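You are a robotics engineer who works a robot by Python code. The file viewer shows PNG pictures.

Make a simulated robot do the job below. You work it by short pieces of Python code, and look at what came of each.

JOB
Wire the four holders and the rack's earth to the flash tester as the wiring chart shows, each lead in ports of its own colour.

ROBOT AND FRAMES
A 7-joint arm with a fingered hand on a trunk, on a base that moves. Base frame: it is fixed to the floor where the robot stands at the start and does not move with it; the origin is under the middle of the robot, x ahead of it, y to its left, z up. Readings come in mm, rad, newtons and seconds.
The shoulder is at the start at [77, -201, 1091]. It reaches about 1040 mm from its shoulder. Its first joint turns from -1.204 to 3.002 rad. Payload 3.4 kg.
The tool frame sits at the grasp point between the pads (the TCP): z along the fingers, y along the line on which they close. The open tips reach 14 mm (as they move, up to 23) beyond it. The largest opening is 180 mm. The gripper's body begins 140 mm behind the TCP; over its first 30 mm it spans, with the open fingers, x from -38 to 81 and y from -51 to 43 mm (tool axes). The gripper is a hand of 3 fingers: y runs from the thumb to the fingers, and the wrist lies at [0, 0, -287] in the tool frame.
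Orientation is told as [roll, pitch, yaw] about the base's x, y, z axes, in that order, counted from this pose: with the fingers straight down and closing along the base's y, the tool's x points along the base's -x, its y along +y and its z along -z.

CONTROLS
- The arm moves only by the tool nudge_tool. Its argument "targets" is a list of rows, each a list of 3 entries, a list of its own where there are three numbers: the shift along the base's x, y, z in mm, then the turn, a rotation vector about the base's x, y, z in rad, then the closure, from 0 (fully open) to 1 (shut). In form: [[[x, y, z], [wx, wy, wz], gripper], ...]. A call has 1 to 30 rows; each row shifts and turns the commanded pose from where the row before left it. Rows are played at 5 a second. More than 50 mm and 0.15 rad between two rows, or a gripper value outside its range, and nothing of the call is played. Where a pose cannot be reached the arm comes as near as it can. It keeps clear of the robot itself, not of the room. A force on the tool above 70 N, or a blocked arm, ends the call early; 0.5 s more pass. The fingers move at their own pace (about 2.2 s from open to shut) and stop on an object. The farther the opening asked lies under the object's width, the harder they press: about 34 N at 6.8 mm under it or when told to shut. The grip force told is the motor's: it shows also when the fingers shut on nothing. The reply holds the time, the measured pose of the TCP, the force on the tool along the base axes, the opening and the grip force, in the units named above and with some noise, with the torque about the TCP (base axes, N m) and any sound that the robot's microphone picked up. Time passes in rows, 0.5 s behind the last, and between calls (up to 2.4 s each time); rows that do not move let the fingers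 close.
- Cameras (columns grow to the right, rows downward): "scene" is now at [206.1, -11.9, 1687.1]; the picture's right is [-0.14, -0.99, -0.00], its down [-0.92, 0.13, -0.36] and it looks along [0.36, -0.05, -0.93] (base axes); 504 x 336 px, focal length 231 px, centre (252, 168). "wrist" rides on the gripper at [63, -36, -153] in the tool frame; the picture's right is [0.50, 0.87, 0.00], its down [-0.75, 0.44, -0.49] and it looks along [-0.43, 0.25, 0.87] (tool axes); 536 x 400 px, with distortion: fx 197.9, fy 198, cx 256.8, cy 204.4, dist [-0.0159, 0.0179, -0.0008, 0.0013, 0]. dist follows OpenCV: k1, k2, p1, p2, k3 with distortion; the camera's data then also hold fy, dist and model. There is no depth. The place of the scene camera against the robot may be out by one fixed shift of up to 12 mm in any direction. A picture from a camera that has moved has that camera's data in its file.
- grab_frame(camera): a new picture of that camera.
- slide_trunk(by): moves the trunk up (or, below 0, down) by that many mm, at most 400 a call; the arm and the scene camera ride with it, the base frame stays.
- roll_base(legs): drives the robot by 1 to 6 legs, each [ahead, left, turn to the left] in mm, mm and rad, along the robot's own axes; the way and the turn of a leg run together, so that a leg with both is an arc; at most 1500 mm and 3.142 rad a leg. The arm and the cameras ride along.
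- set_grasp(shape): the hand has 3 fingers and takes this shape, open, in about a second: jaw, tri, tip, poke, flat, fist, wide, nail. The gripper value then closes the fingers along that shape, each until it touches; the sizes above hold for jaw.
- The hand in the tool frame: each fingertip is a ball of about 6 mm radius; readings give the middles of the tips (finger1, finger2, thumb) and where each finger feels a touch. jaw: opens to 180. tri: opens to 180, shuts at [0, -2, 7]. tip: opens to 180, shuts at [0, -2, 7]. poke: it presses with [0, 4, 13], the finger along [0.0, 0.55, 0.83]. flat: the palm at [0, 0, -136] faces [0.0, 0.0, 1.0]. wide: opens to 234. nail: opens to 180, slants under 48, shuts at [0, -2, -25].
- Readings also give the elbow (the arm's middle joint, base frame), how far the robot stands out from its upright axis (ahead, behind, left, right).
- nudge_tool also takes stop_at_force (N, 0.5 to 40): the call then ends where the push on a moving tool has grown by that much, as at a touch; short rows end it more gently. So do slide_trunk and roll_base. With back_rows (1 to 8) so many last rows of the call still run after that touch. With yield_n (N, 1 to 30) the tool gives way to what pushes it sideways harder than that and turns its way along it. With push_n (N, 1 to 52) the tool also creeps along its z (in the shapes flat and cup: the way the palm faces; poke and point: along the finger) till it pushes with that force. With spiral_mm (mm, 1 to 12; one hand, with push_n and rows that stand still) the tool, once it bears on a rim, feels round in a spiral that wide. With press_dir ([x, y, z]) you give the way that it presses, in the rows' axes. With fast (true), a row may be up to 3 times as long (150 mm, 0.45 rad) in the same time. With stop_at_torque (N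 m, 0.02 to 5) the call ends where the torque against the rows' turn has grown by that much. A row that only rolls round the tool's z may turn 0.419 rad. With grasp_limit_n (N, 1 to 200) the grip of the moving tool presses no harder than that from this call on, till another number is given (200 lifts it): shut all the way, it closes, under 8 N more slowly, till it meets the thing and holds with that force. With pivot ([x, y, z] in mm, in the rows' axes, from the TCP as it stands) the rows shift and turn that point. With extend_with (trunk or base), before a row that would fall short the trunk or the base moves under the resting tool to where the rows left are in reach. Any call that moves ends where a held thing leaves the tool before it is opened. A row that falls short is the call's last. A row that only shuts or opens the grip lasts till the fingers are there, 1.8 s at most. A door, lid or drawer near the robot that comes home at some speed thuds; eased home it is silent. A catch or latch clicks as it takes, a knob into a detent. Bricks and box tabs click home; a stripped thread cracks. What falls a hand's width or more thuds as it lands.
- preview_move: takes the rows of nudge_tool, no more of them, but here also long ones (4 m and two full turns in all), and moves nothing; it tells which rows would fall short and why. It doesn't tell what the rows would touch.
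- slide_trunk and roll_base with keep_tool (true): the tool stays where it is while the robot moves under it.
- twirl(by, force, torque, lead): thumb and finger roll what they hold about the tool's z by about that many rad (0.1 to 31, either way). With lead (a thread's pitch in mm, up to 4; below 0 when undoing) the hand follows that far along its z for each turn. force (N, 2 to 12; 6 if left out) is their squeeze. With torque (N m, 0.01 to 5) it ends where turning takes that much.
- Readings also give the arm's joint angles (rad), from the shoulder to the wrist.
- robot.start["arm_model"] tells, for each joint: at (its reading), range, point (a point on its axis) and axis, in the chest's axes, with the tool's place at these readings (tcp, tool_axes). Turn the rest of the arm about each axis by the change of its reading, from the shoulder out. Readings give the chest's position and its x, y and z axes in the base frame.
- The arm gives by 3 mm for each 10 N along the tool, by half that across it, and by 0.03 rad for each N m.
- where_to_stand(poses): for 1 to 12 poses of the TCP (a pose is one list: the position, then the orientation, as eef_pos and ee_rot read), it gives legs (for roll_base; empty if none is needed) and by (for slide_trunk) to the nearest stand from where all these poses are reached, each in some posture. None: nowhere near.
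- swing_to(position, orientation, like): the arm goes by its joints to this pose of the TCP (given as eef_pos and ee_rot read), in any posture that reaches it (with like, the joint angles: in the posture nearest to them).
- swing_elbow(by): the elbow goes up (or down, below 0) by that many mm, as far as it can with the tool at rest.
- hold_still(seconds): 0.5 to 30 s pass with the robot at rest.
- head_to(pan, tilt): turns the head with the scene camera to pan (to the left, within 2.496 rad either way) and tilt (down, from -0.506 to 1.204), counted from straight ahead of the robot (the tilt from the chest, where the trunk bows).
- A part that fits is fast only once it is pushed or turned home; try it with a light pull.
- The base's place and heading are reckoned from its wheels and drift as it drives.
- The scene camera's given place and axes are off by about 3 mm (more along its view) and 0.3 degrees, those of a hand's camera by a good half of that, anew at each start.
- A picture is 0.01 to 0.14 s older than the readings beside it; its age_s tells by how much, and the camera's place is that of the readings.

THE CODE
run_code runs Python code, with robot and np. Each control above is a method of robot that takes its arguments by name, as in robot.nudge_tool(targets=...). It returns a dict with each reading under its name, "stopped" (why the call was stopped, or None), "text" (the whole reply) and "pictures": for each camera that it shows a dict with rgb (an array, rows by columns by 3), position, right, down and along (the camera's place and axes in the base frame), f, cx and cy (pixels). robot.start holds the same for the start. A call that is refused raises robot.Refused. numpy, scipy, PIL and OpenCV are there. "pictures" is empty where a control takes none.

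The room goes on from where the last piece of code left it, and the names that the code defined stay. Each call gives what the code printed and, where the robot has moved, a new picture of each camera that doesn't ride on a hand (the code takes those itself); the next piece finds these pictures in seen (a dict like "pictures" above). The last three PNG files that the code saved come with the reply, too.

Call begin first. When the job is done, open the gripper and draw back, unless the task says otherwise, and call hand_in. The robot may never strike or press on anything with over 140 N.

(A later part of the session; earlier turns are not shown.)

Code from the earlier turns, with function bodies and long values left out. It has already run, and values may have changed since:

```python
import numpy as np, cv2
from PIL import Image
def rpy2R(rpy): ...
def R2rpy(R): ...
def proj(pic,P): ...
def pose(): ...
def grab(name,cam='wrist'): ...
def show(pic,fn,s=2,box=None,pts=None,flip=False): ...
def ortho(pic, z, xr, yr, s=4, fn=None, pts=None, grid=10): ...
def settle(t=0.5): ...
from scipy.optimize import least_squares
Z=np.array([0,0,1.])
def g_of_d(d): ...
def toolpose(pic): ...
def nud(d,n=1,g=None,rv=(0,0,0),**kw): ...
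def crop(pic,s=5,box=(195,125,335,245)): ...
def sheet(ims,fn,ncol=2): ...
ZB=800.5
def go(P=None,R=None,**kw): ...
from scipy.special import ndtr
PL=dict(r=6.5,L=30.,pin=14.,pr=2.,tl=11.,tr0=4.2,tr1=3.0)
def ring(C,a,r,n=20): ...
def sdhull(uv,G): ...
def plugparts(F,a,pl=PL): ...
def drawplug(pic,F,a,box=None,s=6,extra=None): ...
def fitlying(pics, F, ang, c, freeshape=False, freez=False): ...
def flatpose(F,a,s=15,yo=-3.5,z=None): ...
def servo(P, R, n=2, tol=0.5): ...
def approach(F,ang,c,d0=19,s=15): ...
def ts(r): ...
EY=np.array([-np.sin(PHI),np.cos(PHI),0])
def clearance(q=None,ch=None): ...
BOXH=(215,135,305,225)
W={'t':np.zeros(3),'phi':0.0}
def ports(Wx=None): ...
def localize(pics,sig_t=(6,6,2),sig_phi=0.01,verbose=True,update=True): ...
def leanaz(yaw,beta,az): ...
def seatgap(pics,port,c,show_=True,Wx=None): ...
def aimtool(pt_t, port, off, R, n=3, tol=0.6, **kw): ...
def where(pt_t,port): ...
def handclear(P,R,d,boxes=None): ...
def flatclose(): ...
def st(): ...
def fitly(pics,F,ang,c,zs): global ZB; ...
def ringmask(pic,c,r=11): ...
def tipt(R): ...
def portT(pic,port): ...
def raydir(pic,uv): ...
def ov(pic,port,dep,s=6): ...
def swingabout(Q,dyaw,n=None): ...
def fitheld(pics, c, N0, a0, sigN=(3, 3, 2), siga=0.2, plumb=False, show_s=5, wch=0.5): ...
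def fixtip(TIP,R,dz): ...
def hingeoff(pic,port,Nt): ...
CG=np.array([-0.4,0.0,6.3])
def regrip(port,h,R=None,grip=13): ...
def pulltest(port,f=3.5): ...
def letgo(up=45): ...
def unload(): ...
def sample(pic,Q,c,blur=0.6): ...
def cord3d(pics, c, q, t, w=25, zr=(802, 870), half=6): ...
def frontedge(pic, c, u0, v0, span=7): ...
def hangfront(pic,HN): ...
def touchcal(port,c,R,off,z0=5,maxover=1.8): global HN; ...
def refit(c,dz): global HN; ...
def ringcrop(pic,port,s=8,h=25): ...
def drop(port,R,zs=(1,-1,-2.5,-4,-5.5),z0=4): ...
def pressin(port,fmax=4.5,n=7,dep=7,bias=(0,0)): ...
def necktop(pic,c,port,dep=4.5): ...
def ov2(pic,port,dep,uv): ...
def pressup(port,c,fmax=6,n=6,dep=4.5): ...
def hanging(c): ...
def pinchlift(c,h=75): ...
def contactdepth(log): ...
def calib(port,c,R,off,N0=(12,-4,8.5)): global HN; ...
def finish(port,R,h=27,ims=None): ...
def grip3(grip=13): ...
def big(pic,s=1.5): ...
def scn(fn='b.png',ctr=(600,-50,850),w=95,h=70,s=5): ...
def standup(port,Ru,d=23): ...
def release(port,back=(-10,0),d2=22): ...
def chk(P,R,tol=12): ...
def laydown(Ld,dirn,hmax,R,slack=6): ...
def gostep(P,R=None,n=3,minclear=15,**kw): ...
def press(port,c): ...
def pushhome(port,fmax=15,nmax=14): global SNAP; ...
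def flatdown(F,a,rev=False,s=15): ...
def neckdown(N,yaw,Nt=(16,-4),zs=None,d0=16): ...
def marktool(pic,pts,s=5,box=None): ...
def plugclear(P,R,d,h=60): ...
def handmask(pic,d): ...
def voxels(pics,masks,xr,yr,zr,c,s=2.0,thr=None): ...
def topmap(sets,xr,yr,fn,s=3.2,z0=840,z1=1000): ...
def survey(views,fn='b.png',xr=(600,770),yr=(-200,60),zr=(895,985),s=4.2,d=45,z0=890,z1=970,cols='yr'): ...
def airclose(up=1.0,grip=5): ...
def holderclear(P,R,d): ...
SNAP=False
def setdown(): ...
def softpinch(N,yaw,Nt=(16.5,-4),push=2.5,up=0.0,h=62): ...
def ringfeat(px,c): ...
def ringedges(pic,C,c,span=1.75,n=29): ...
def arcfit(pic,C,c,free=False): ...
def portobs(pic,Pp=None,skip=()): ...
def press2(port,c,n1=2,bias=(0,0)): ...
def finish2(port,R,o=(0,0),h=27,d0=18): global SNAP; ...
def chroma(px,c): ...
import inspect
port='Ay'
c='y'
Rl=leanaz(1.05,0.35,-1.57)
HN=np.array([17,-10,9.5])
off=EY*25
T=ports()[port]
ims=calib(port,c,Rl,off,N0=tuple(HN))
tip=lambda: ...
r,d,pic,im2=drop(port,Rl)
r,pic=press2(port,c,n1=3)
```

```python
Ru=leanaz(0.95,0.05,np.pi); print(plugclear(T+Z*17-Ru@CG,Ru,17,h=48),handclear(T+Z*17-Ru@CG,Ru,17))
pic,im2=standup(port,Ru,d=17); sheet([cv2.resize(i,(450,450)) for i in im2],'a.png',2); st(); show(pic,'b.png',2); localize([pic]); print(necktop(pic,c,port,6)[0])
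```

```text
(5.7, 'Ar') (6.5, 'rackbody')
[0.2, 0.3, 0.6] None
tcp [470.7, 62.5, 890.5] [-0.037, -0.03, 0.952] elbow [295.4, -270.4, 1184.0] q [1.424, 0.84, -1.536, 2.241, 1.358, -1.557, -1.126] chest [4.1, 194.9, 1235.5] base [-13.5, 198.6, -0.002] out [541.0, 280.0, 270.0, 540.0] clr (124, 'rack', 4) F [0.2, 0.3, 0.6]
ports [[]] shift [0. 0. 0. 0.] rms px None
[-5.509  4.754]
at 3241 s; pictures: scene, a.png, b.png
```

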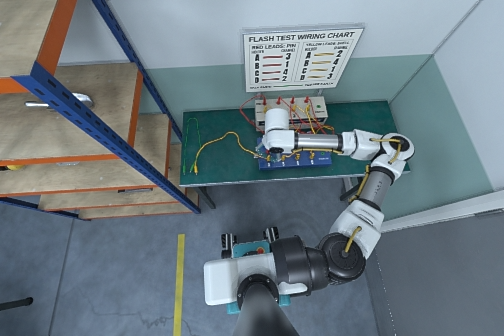

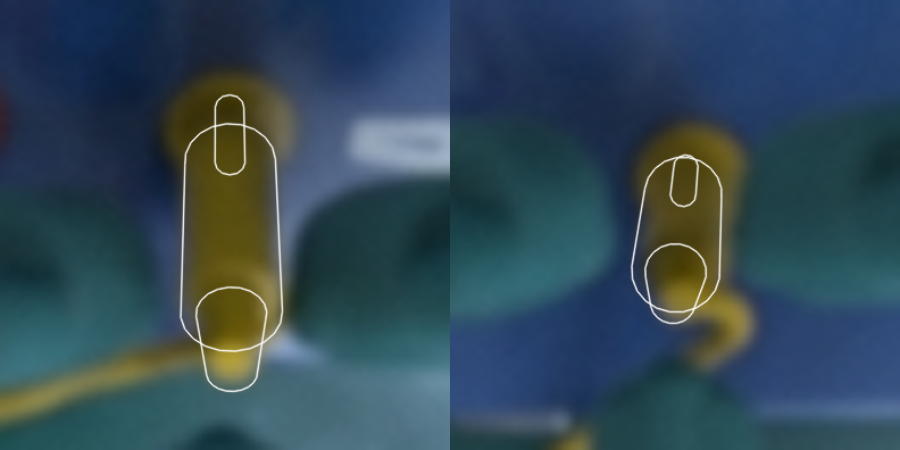

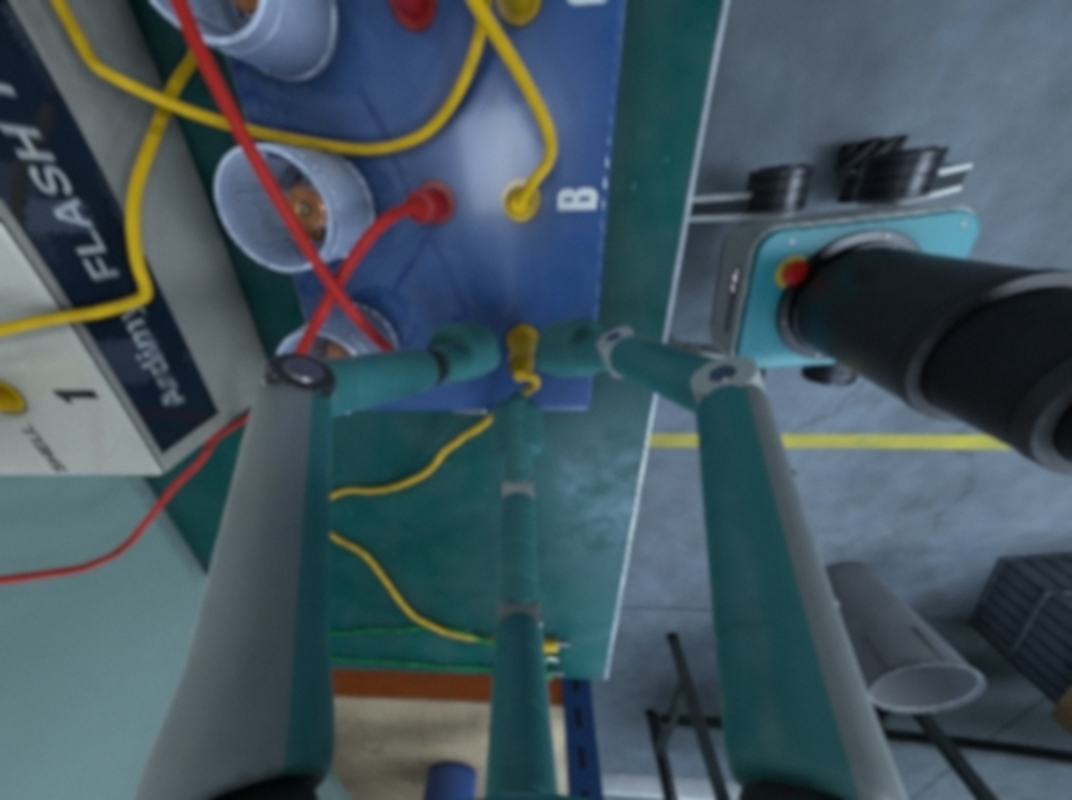

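```python
W['t']=W['t']+np.array([-0.9,0,0])
ok,ims=finish2(port,Ru,o=(-0.3,0)); print(ok,SNAP); sheet([cv2.resize(i,(400,400)) for i in ims],'a.png',3)
if ok and SNAP:
    r=release(port,back=(-8,0),d2=18); pic=grab('w'); show(pic,'b.png',2); sheet(seatgap([pic],port,c),'c.png',2)
st()
```

```text
[ 0.1 -0.3  1.1] [-0.1, 0.1, 0.8]
F [0.3, 0.9, 0.0] w 9.1 gf 13.0 tips [[8, 5, 7], [-9, 6, 7], [0, -9, 6]] touch [[5.1, 3.7, 6.3], [-6.4, 3.7, 6.9], [0.4, -4.8, 6.2]] 
start [ 0.2  0.2 27.6] [0.7, 0.2, 0.0]
27.2/4.7 25.6/9.3 24.2/12.4 21.5/7.7* 20.4/10.9 20.0/14.7 19.8/19.3 snap True side [-0.8, -0.5] [1.8 1. ]
True True
[0.1, 0.4, 0.1] 
[-0.2, -0.3, 0.4] 
[0.1, 0.3, 0.7] 
tcp [457.0, 64.8, 946.0] [-0.038, -0.03, 0.954] elbow [298.0, -272.3, 1207.2] q [1.504, 0.848, -1.468, 2.293, 1.482, -1.628, -1.089] chest [3.6, 193.8, 1237.3] base [-13.5, 198.6, -0.002] out [530.0, 280.0, 270.0, 545.0] clr (179, 'rack', 4) F [0.1, 0.3, 0.7]
at 3267 s; pictures: scene, a.png, b.png, c.png
```

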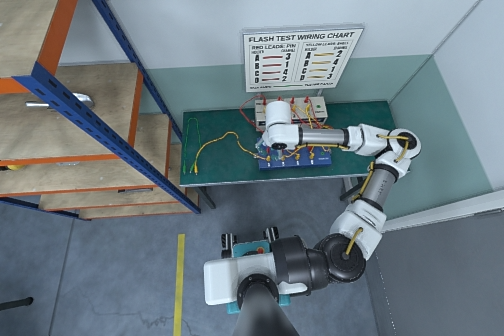

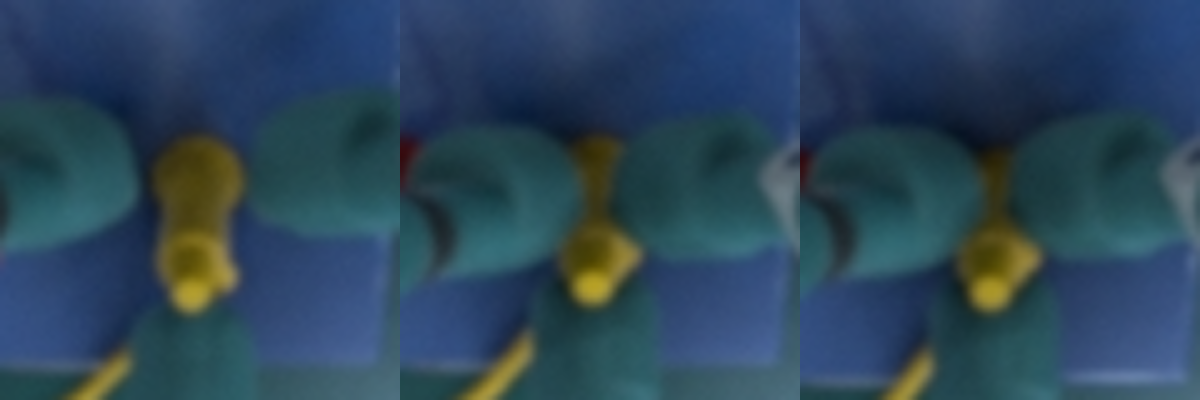

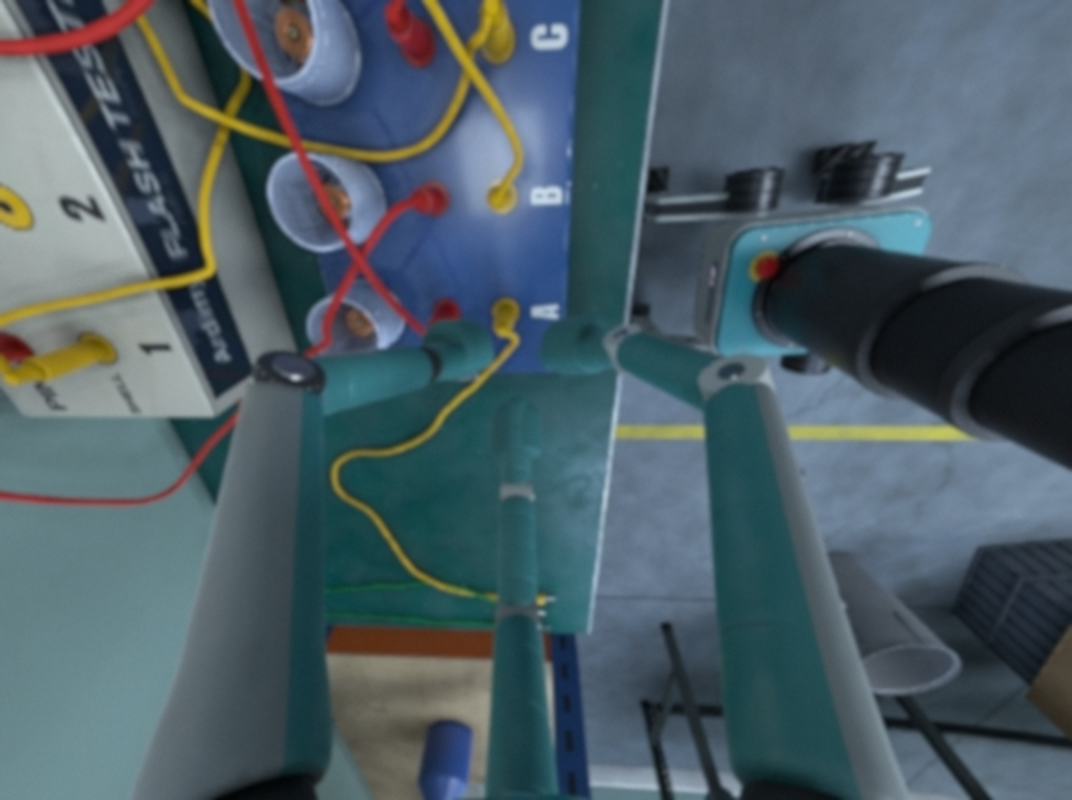

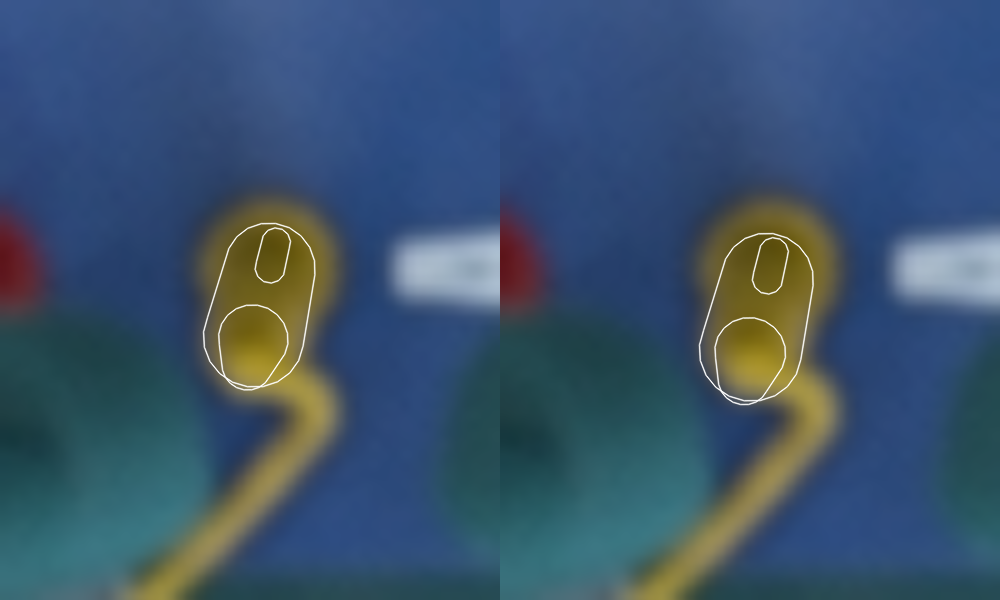

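```python
ARC=set()
r=gostep([480,200,980],rpy2R([0,0,0.6]),n=1,step=25,g=g_of_d(45)); r=gostep([560,380,900],rpy2R([0,0,0.3]),n=2,step=25); settle(0.5); pa=grab('v'); st()
r=gostep([545,400,865],rpy2R([0,0,0.1]),n=1,step=15); settle(0.5); pb=grab('v'); st()
ortho(pa,ZB+5,(440,620),(330,490),s=4.5,fn='a.png'); ortho(pb,ZB+5,(440,600),(350,490),s=5.5,fn='b.png'); show(pb,'c.png',2)
```

```text
tcp [558.3, 381.5, 901.1] [0.004, -0.004, 0.3] elbow [402.1, 45.3, 1189.1] q [1.496, -0.04, -1.55, 1.381, 1.447, -1.569, -0.456] chest [5.7, 198.0, 1237.3] base [-13.5, 198.5, -0.002] out [630.0, 280.0, 271.0, 271.0] clr (84, 'shelf', 3) F [0.9, 0.1, 0.3]
tcp [547.4, 396.7, 866.4] [0.0, 0.001, 0.1] elbow [394.2, 59.4, 1170.6] q [1.44, -0.082, -1.574, 1.344, 1.4, -1.543, -0.244] chest [5.7, 198.3, 1237.3] base [-13.5, 198.6, -0.002] out [629.0, 280.0, 271.0, 271.0] clr (67, 'shelf', 3) F [0.6, 0.3, 0.5]
at 3274 s; pictures: scene, a.png, b.png, c.png
```

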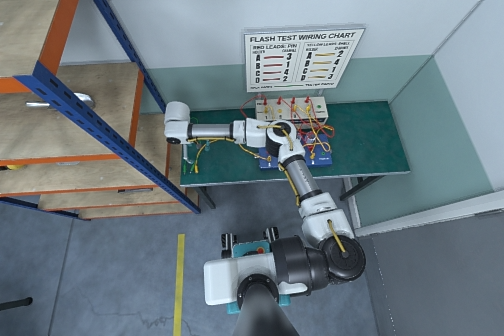

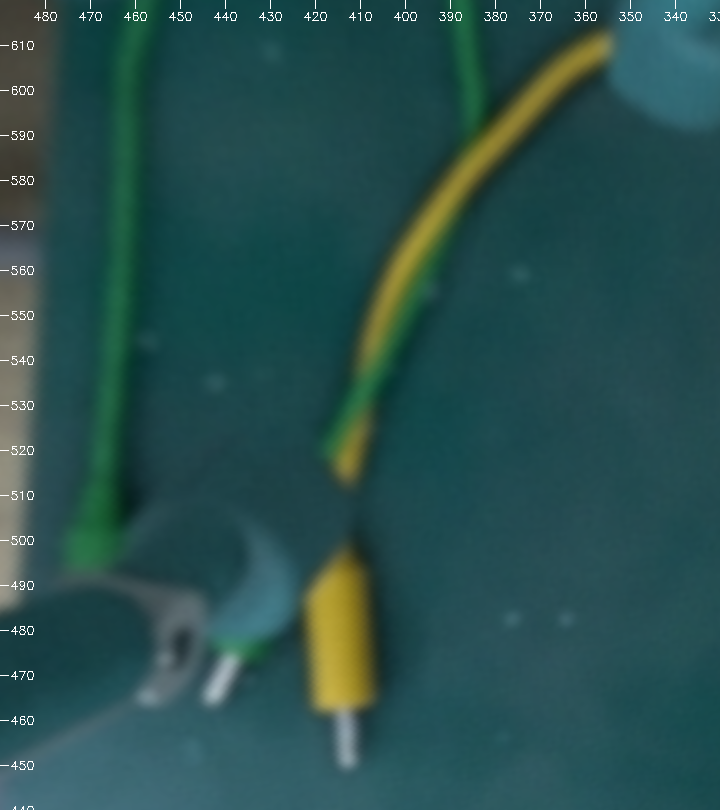

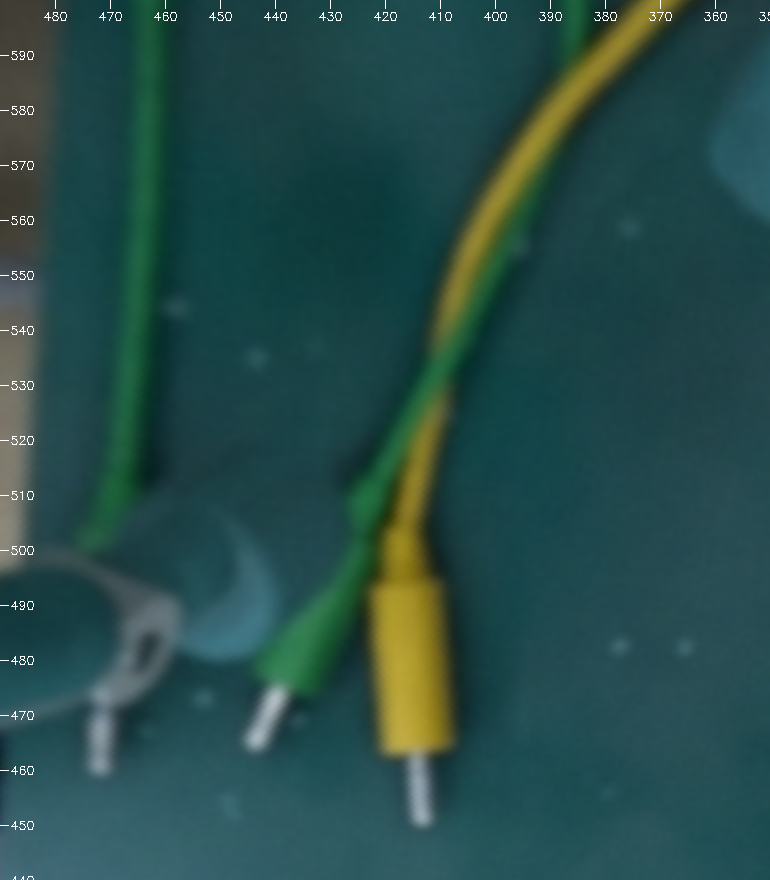

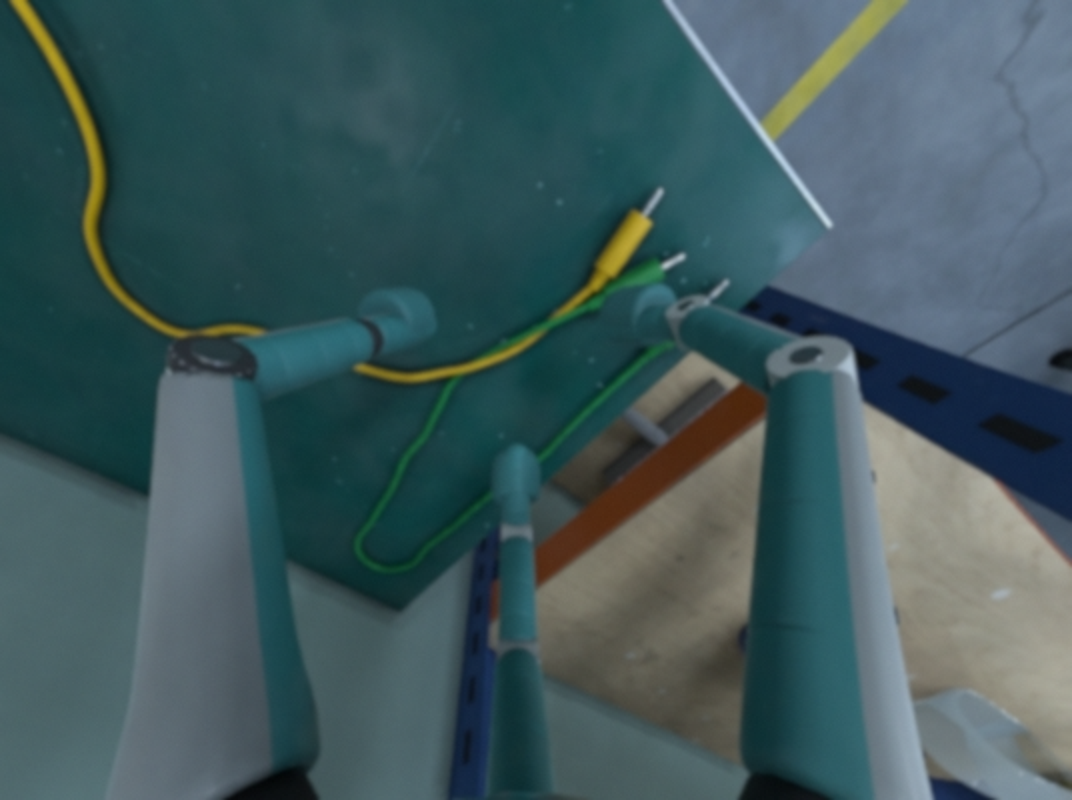

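```python
Fy,ay,xy_,ey=fitly([pa,pb],[463,414],np.pi+0.05,'y',ZB); print(Fy,xy_[2],ey)
R=rpy2R([0,0,0.1])
r=gostep([448,430,845],R,n=2,step=15); print(clearance())
nud([0,0,0],3,g=g_of_d(12)); r=nud([0,0,0],4,g=1.0,grasp_limit_n=3); ts(r)
pic=servo(np.array([448,431,ZB+24]),R,n=2); print(toolpose(pic)[0]); ims=[crop(pic,4,(200,90,330,220))]
r=nud([0,0,-10],8,stop_at_force=2); ts(r); nud([0,0,1.2],2); pic=grab('q'); print(toolpose(pic)[0]); ims.append(crop(pic,4,(200,90,330,220)))
r=nud([10,-12,0],4,stop_at_force=2); ts(r); ims.append(crop(grab('q'),4,(200,90,330,220)))
r=nud([4,-14,0],4,stop_at_force=2); ts(r); ims.append(crop(grab('q'),4,(200,90,330,220)))
r=nud([-2,3,0],2); r=nud([0,0,30],4); sheet([cv2.resize(i,(400,400)) for i in ims],'a.png',4)
r=gostep([535,405,865],R,n=1,step=15,g=g_of_d(45)); settle(0.6); pb=grab('v'); ortho(pb,ZB+6,(440,600),(350,490),s=5.5,fn='b.png'); st()
```

```text
[464.067 413.659 807.   ] 3.2101668533786234 0.43755109837622264
(41, 'shelf', 3)
F [-0.4, 0.3, -0.2] w 0.1 gf 2.7 tips [[5, 2, 7], [-5, 4, 7], [0, -4, 8]] touch None 
[446.849 431.822 823.956]
F [-0.5, -0.4, -0.6] w 0.1 gf 2.6 tips [[5, 2, 7], [-5, 4, 7], [0, -4, 8]] touch None 
[449.534 431.654 817.129]
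F [-0.4, 0.1, 0.4] w 0.1 gf 3.1 tips [[5, 2, 7], [-5, 4, 7], [0, -4, 8]] touch None 
F [-0.6, 0.4, 0.5] w 0.1 gf 3.0 tips [[5, 4, 7], [-5, 4, 7], [0, -5, 8]] touch None 
tcp [536.6, 403.2, 865.3] [0.0, 0.001, 0.1] elbow [397.0, 63.2, 1173.2] q [1.449, -0.084, -1.588, 1.379, 1.408, -1.538, -0.206] chest [5.3, 198.7, 1234.2] base [-13.4, 198.6, -0.002] out [617.0, 280.0, 271.0, 271.0] clr (62, 'shelf', 3) F [0.7, -0.8, -0.2]
at 3292 s; pictures: scene, a.png, b.png
```

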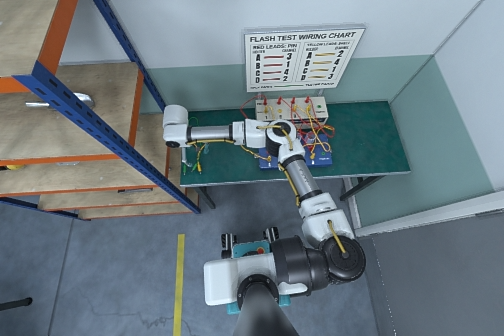

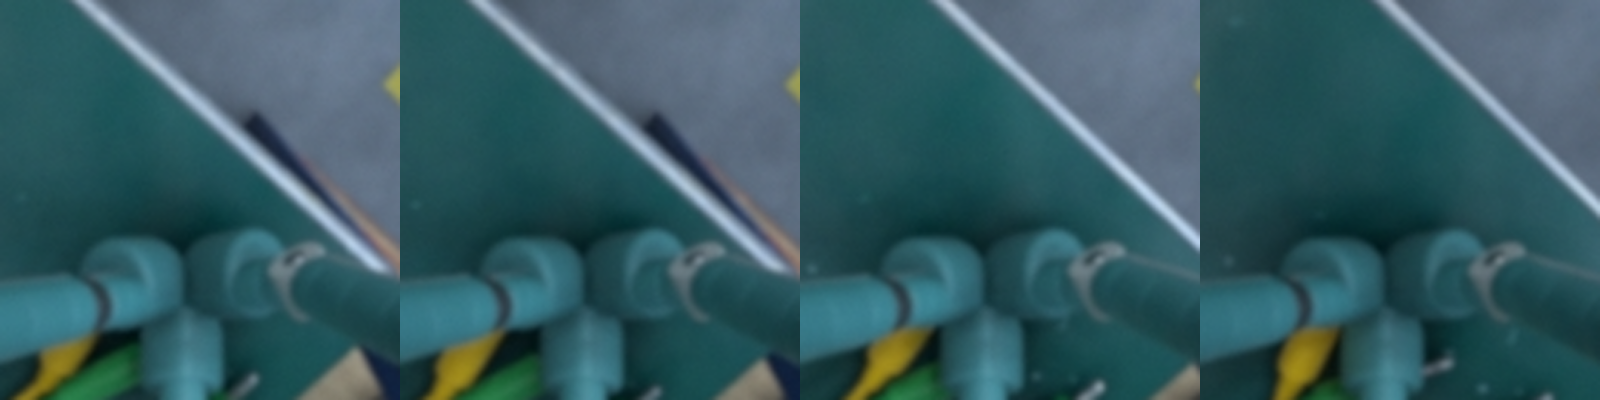

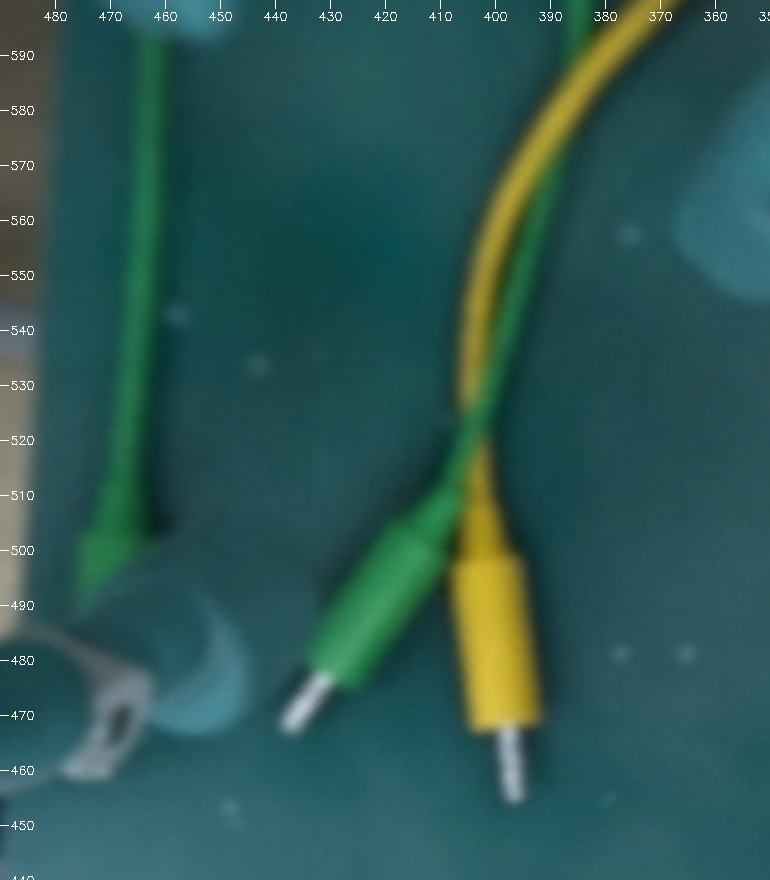

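```python
Fg,ag,xg,eg=fitly([pb],[477,430],2.55,'g',ZB); print(Fg,xg[2],eg)
P_,R_=flatpose(Fg,ag,10); print(P_,R2rpy(R_),handclear(P_,R_,24))
r=gostep(P_+[10,-8,50],R_,n=2,step=15,g=g_of_d(30)); settle(0.5); st()
F,a,ims=approach(Fg[:2],xg[2],'g',d0=18,s=10); sheet([cv2.resize(i,(500,500)) for i in ims]+[cv2.resize(crop(grab('q'),5,BOXH),(500,500))],'a.png',3); st()
```

```text
[485.045 426.883 807.   ] 2.2377511702658186 1.3258930489611027
[493.981 421.191 815.8  ] [ 0.     0.    -0.904] (-1.4, 'bench')
tcp [503.6, 413.3, 866.3] [-0.006, -0.002, -0.902] elbow [392.9, 62.5, 1153.2] q [1.386, -0.087, -1.536, 1.464, 1.34, -1.606, 0.873] chest [4.9, 198.8, 1237.1] base [-13.5, 198.6, -0.002] out [587.0, 280.0, 291.0, 271.0] clr (53, 'shelf', 3) F [-0.1, 1.2, 0.1]
far fit [489.164 426.959   1.948] 7.01
near fit [488.711 426.016   1.995] 4.15
err [-0.627  0.825  6.424]
eef_pos [494.2, 417.0, 821.5] | ee_rot [0.007, 0.0, -1.143] | force [0.3, 0.1, 4.2] | torque [-0.05, -0.06, 0.01] | width 22.4 | grip_force 0.1 | fingertips [[15.5, 8.7, 6.7], [-16.3, 8.5, 8.4], [-0.2, -18.3, 7.6]] | touch [None, [-15.3, 9.9, 15.0], None] | stopped stopped in row 5: the force on the tool changed by as much as was asked; the commanded pose now lies on the row's line, as far along as the tool got
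err [0.387 1.28  6.935]
tcp [494.2, 417.0, 821.5] [0.007, 0.0, -1.143] elbow [385.3, 66.6, 1123.8] q [1.316, -0.096, -1.576, 1.447, 1.267, -1.559, 1.115] chest [4.7, 197.6, 1236.8] base [-13.5, 198.6, -0.002] out [566.0, 280.0, 289.0, 271.0] clr (51, 'shelf', 3) F [0.3, 0.1, 4.2]
at 3302 s; pictures: scene, a.png
```

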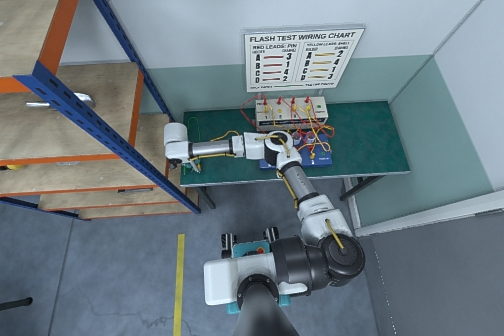

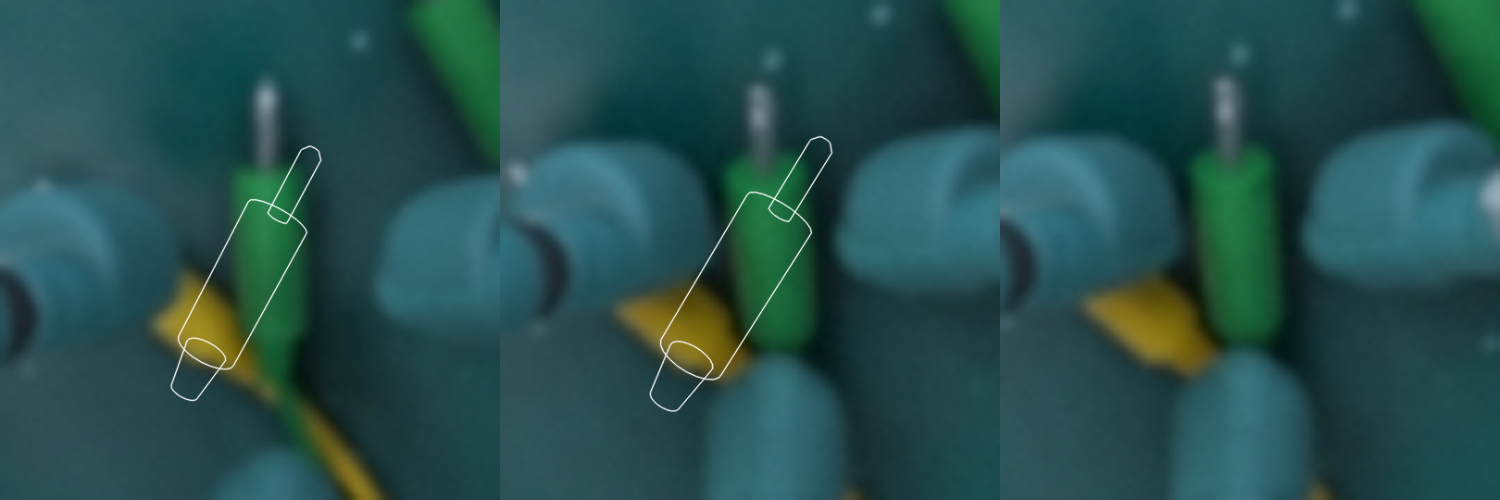

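```python
nud([0,0,38],5)
def gfeat(a):
    a=a.astype(float); return np.maximum(a[...,1]-np.maximum(a[...,0],a[...,2]),-4)
def feat(rgb,c):
    a=rgb.astype(float);R_,G_,B_=a[...,0],a[...,1],a[...,2]
    if c=='r': return R_-G_
    if c=='y': return R_-B_
    return gfeat(a)
def chroma(px,c):
    px=px.astype(float); R_,G_,B_=px[...,0],px[...,1],px[...,2]
    if c=='g': return 1.6*gfeat(px)
    return {'r':(R_-G_),'y':(np.minimum(R_,G_*1.1)-B_)}[c]
src=inspect.getsource(fitlying).replace("px[:,2].astype(float) if c!='g' else px[:,0].astype(float)","px[:,2].astype(float)"); exec(src)
r=gostep([497,418,860],rpy2R([0,0,-0.7]),n=1,step=15,g=g_of_d(30)); settle(0.6); pic=grab('v')
Fg,ag,xg,eg=fitly([pic],[477,430],2.55,'g',ZB); print(Fg,xg[2],eg)
ortho(pic,ZB+6,(440,560),(370,490),s=6,fn='b.png',pts=[Fg,Fg-40*ag]); Image.fromarray(drawplug(pic,Fg,ag)).save('a.png'); st()
```

```text
[477.562 424.466 807.   ] 2.6058103970663486 12.652845641613267
tcp [496.1, 416.2, 859.5] [-0.006, -0.001, -0.701] elbow [391.7, 62.8, 1149.1] q [1.379, -0.093, -1.545, 1.471, 1.335, -1.6, 0.686] chest [5.4, 198.2, 1236.1] base [-13.5, 198.6, -0.002] out [583.0, 280.0, 293.0, 271.0] clr (50, 'shelf', 3) F [0.3, 0.8, 0.0]
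at 3305 s; pictures: scene, b.png, a.png
```

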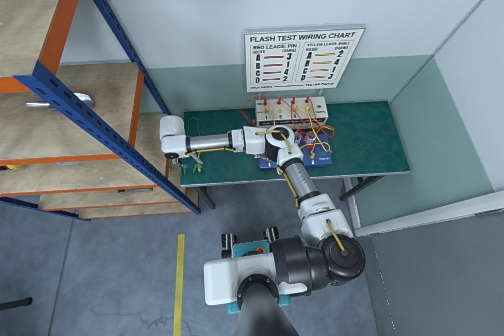

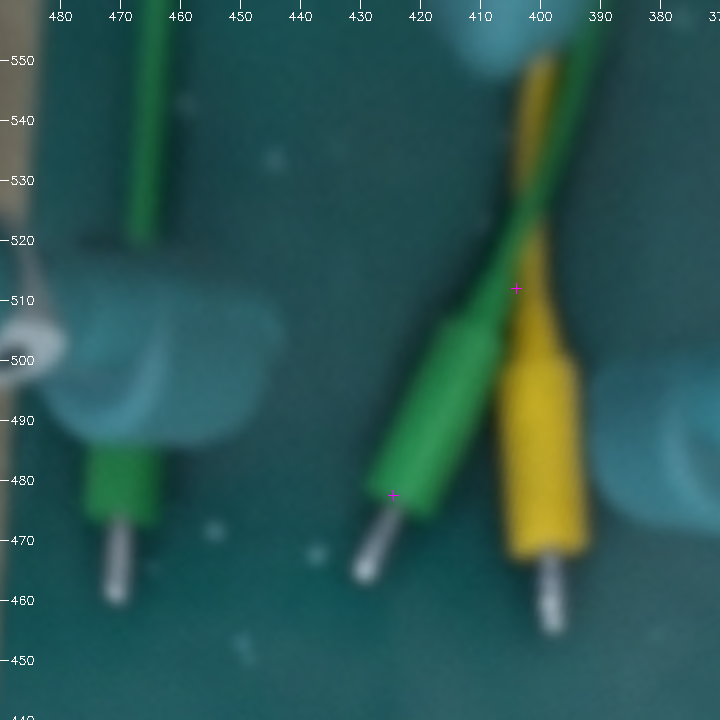

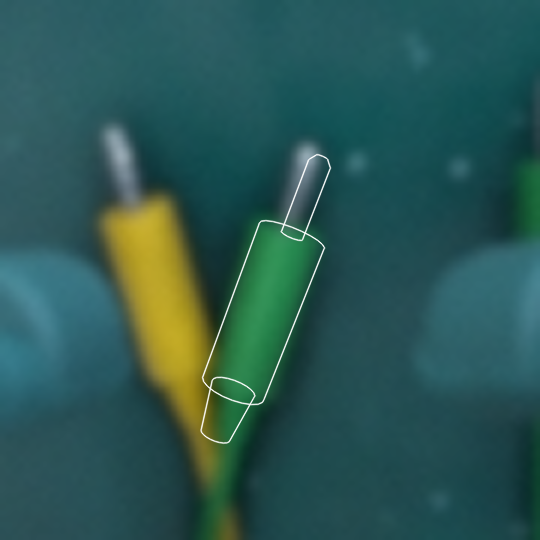

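```python
print(xg)
def othermask(rgb,c,dil=3):
    a=rgb.astype(float);R_,G_,B_=a[...,0],a[...,1],a[...,2]
    if c=='g': m=(R_-B_>-8)&(R_>0.6*G_)&(B_<0.8*G_) | (R_-G_>15)
    else: m=(gfeat(a)>14)&(R_<0.55*G_)
    return cv2.dilate(m.astype(np.uint8),np.ones((dil,dil),np.uint8))>0
def fitlying(pics,F,ang,c,freeshape=False,freez=False):
    F=np.array([F[0],F[1],ZB+6.5]); x=np.array([F[0],F[1],ang,F[2]])
    for it in range(2):
        a=np.array([np.cos(x[2]),np.sin(x[2]),0]);F=np.array([x[0],x[1],x[3]]);D=[]
        for pic in pics:
            uv=proj(pic,np.vstack([ring(F+a*17,a,11),ring(F-a*38,a,11)]))
            lo=np.clip(uv.min(0).astype(int),0,[535,399]);hi=np.clip(uv.max(0).astype(int)+2,0,[536,400])
            U,V=np.meshgrid(np.arange(lo[0],hi[0]),np.arange(lo[1],hi[1]));G=np.stack([U.ravel(),V.ravel()],1).astype(float)
            G=G[sdhull(uv,G)<0]; G=G[~othermask(pic['rgb'],c)[G[:,1].astype(int),G[:,0].astype(int)]]; px=pic['rgb'][G[:,1].astype(int),G[:,0].astype(int)]
            D.append((pic,G,feat(px,c),px[:,2].astype(float) if c!='g' else px[:,0].astype(float)))
        def rs(x):
            a=np.array([np.cos(x[2]),np.sin(x[2]),0]);F=np.array([x[0],x[1],x[3] if freez else ZB+6.5]);out=[]
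            for pic,G,f,b in D:
                cb,ct,cp=[ndtr(-sdhull(proj(pic,p_),G)/1.0) for p_ in plugparts(F,a,PL)]
                if (pic['position']-F)@a>0: cb=cb*(1-cp)
                else: cp=cp*(1-cb)
                ct=ct*(1-cb)
                A=np.stack([np.ones(len(G)),cb,ct,cp],1)
                k=np.linalg.lstsq(A,f,rcond=None)[0]; out.append((A@k-f)/max(abs(k[1]),25)*4)
                k=np.linalg.lstsq(A,b,rcond=None)[0]; out.append((A@k-b)/80*2)
            return np.concatenate(out+[[(x[3]-ZB-6.5)*0.05]])
        sol=least_squares(rs,x,loss='soft_l1',x_scale=[1,1,.03,1]); x=sol.x
    return np.array([x[0],x[1],x[3]]),np.array([np.cos(x[2]),np.sin(x[2]),0]),x,float(np.sqrt(np.mean(sol.fun**2)))
Fg,ag,xg,eg=fitly([pic],[476,424],2.7,'g',ZB); print(Fg,xg[2],eg); Fy,ay,xy_,ey=fitly([pic],[468,399],3.2,'y',ZB); print(Fy,xy_[2],ey)
sheet([cv2.resize(drawplug(pic,Fg,ag),(500,500)),cv2.resize(drawplug(pic,Fy,ay),(500,500))],'a.png',2)
```

```text
[477.562 424.466   2.606 807.      0.     30.     14.   ]
[476.291 423.7   807.   ] 2.691776187911444 0.24322071392170924
[468.377 398.827 807.   ] 3.2081088466387917 0.34264071081904884
at 3305 s; pictures: a.png
```

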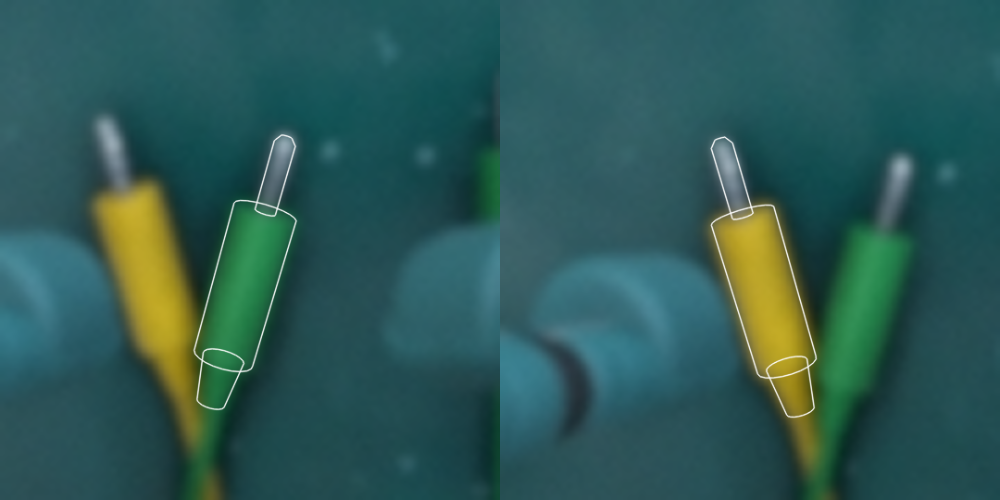

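```python
R=rpy2R([0,0,-0.5])
r=gostep([456,413,845],R,n=2,step=15)
nud([0,0,0],3,g=g_of_d(12)); r=nud([0,0,0],4,g=1.0,grasp_limit_n=3); ts(r)
pic=servo(np.array([455,413.5,ZB+24]),R,n=2); print(toolpose(pic)[0]); ims=[crop(pic,4,(200,120,330,250))]
r=nud([0,0,-10],8,stop_at_force=2); ts(r); nud([0,0,0.8],2); pic=grab('q'); print(toolpose(pic)[0]); ims.append(crop(pic,4,(200,120,330,250)))
r=nud([7,12,0],4,stop_at_force=2); ts(r); ims.append(crop(grab('q'),4,(200,120,330,250)))
r=nud([5,10,0],4,stop_at_force=2); ts(r); ims.append(crop(grab('q'),4,(200,120,330,250))); print(clearance())
r=nud([-3,-3,0],2); r=nud([0,0,30],4); sheet([cv2.resize(i,(400,400)) for i in ims],'a.png',4)
r=gostep([500,420,860],rpy2R([0,0,-0.8]),n=1,step=15,g=g_of_d(34)); settle(0.6); pb=grab('v'); ortho(pb,ZB+6,(440,560),(370,490),s=6,fn='b.png'); st()
```

```text
F [-0.2, 0.1, 0.1] w 0.2 gf 2.5 tips [[5, 4, 8], [-5, 4, 7], [0, -4, 7]] touch None 
[455.103 414.737 823.565]
F [1.1, -0.6, 0.2] w 0.2 gf 3.0 tips [[5, 4, 8], [-5, 4, 7], [0, -4, 7]] touch None stopped in row 8: the force on the tool changed by as much as was asked; the commanded pose now lies on the row's line, as far along as the tool got
[451.949 413.797 815.6  ]
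F [-0.1, 0.5, 0.7] w 0.2 gf 2.9 tips [[5, 4, 8], [-5, 4, 7], [0, -4, 7]] touch None 
F [-1.0, -0.1, 0.6] w 0.2 gf 2.6 tips [[5, 4, 8], [-5, 4, 7], [0, -4, 7]] touch None 
(37, 'shelf', 3)
tcp [500.4, 418.6, 861.6] [-0.002, 0.001, -0.803] elbow [388.7, 67.3, 1144.6] q [1.361, -0.099, -1.527, 1.456, 1.314, -1.611, 0.773] chest [4.2, 200.0, 1236.3] base [-13.5, 198.6, -0.002] out [588.0, 281.0, 297.0, 271.0] clr (47, 'shelf', 3) F [-1.2, 0.3, 0.1]
at 3321 s; pictures: scene, a.png, b.png
```

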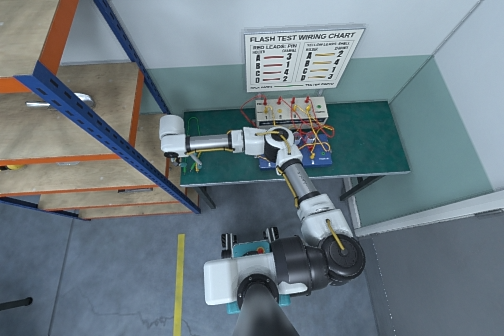

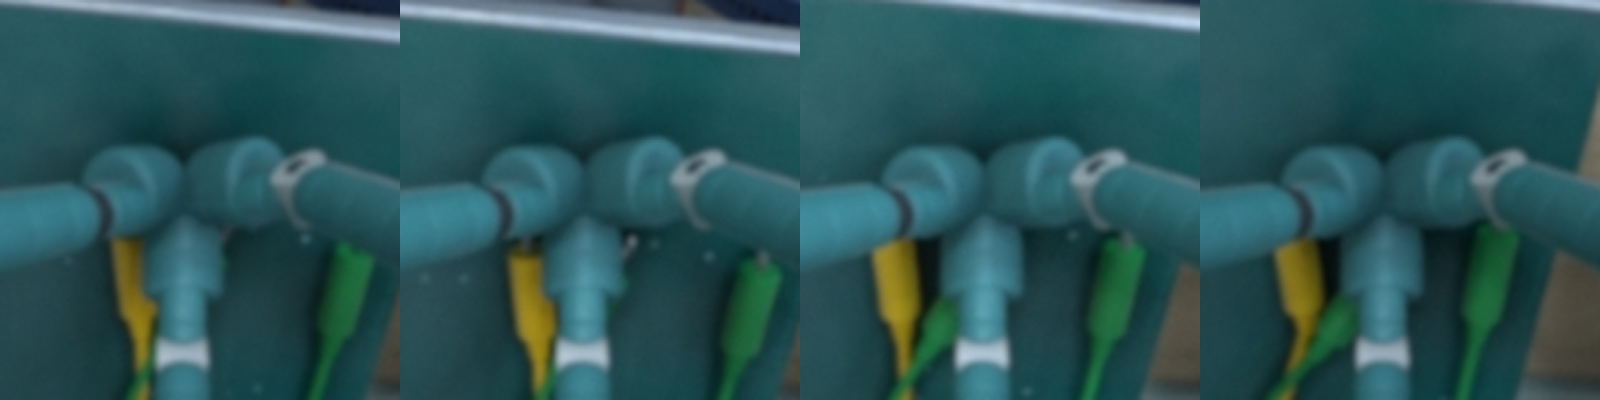

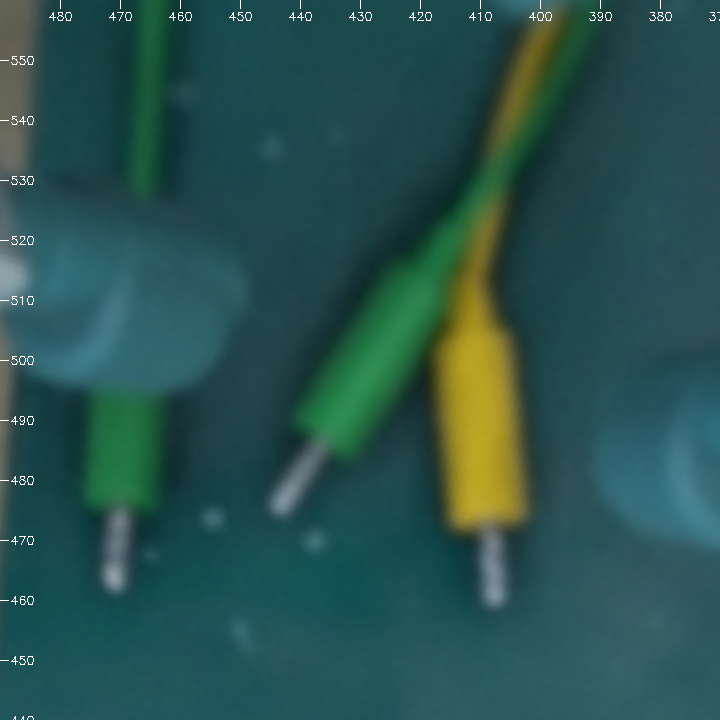

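```python
Fg,ag,xg,eg=fitly([pb],[487,436],2.55,'g',ZB); print(Fg,xg[2],eg); Fy,ay,xy_,ey=fitly([pb],[472,409],3.2,'y',ZB); print(Fy,xy_[2],ey)
P_,R_=flatpose(Fg,ag,5.5,yo=-4.3); th=P_+R_@np.array([0,-17.5,7]); print(P_,'thumb to yellow axis',abs(np.cross(ay,th-Fy)[2]))
go(P_+[0,0,30],R_,g=g_of_d(24)); print(clearance()); pic=grab('v'); Fg,ag,xg,eg=fitly([pic],Fg[:2],xg[2],'g',ZB); print(Fg,xg[2],eg); P_,R_=flatpose(Fg,ag,5.5,yo=-4.3)
nud([0,0,-12],2,g=g_of_d(17.5)); pic=servo(P_+[0,0,12],R_,n=3); print('err',toolpose(pic)[0]-P_); ims=[crop(pic,5,BOXH)]
r=nud([0,0,-6],5,stop_at_force=2.5); ts(r); pic=grab('q'); d=toolpose(pic)[0]-P_; print('err',d); ims.append(crop(pic,5,BOXH))
if not r['stopped']:
    r=nud([-d[0],-d[1],-9],9,stop_at_force=2.5); ts(r); pic=grab('q'); print('err',toolpose(pic)[0]-P_); ims.append(crop(pic,5,BOXH))
sheet([cv2.resize(i,(500,500)) for i in ims],'a.png',3); st()
```

```text
[486.688 436.112 807.   ] 2.5661619246602156 0.2334803555522325
[473.027 408.862 807.   ] 3.2260016614241667 0.312669839917131
[493.642 436.726 815.8  ] thumb to yellow axis 12.200544446878506
(32, 'shelf', 3)
[484.836 437.338 807.   ] 2.5783018833859286 0.28560477107139576
err [-0.052  0.384 12.47 ]
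F [0.5, -0.3, -0.5] w 22.0 gf 0.0 tips [[15, 9, 8], [-16, 9, 7], [0, -18, 8]] touch None 
err [0.603 1.169 6.652]
F [0.1, -0.6, 0.3] w 22.3 gf 0.0 tips [[15, 9, 8], [-16, 9, 7], [1, -18, 7]] touch None stopped in row 9: the force on the tool changed by as much as was asked; the commanded pose now lies on the row's line, as far along as the tool got
err [-2.991 -1.096 -0.696]
tcp [488.4, 436.3, 814.8] [0.001, 0.001, -0.567] elbow [379.2, 84.0, 1126.2] q [1.314, -0.143, -1.604, 1.398, 1.276, -1.531, 0.545] chest [5.0, 198.5, 1237.0] base [-13.5, 198.6, -0.002] out [568.0, 280.0, 302.0, 271.0] clr (33, 'shelf', 3) F [0.1, -0.6, 0.3]
at 3329 s; pictures: scene, a.png
```

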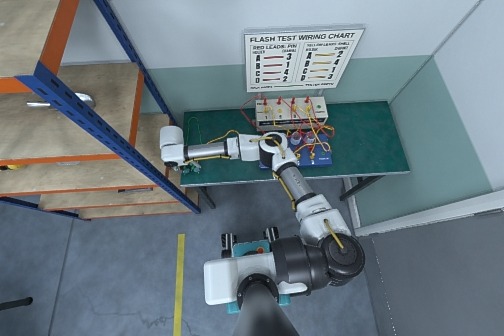

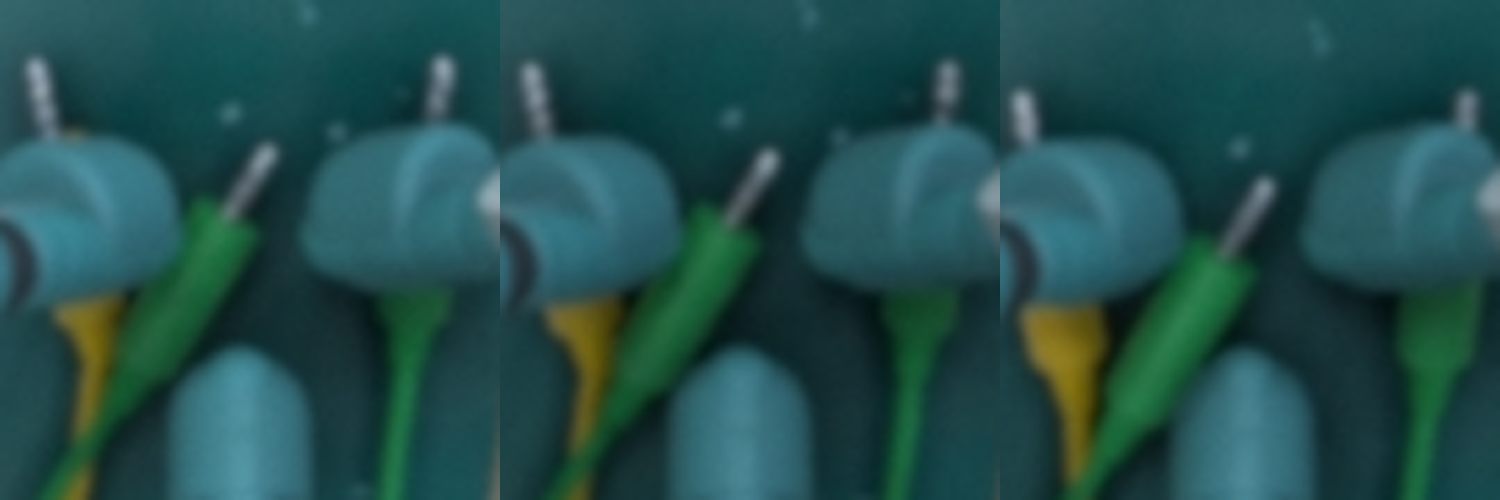

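```python
r=nud([0,0,0.8],1); r=nud([*(-ag[:2]*5),0],4,stop_at_force=2.5); ts(r); im0=crop(grab('q'),5,BOXH)
r,ims=flatclose(); sheet([cv2.resize(i,(500,500)) for i in [im0]+ims],'a.png',3); st()
```

```text
F [0.3, 0.0, 0.2] w 22.4 gf 0.1 tips [[15, 9, 8], [-16, 9, 7], [1, -18, 7]] touch None 
F [-0.6, 0.5, 3.8] w 12.1 gf 3.1 tips [[10, 6, 8], [-10, 7, 7], [-1, -12, 7]] touch [[7.1, 4.3, 8.2], [-9.1, 2.9, 8.0], [-0.9, -8.4, 7.9]] 
F [0.7, 0.6, -0.6] w 11.8 gf 3.0 tips [[10, 6, 8], [-10, 6, 7], [0, -13, 7]] touch [[6.9, 3.1, 8.0], [-9.0, 1.5, 7.9], [-1.1, -9.0, 8.8]] 
tcp [493.8, 433.6, 822.2] [0.001, 0.001, -0.567] elbow [381.0, 82.6, 1129.2] q [1.323, -0.14, -1.592, 1.393, 1.283, -1.539, 0.534] chest [4.9, 199.0, 1237.6] base [-13.4, 198.6, -0.002] out [570.0, 281.0, 297.0, 271.0] clr (34, 'shelf', 3) F [0.7, 0.6, -0.6]
at 3334 s; pictures: scene, a.png
```

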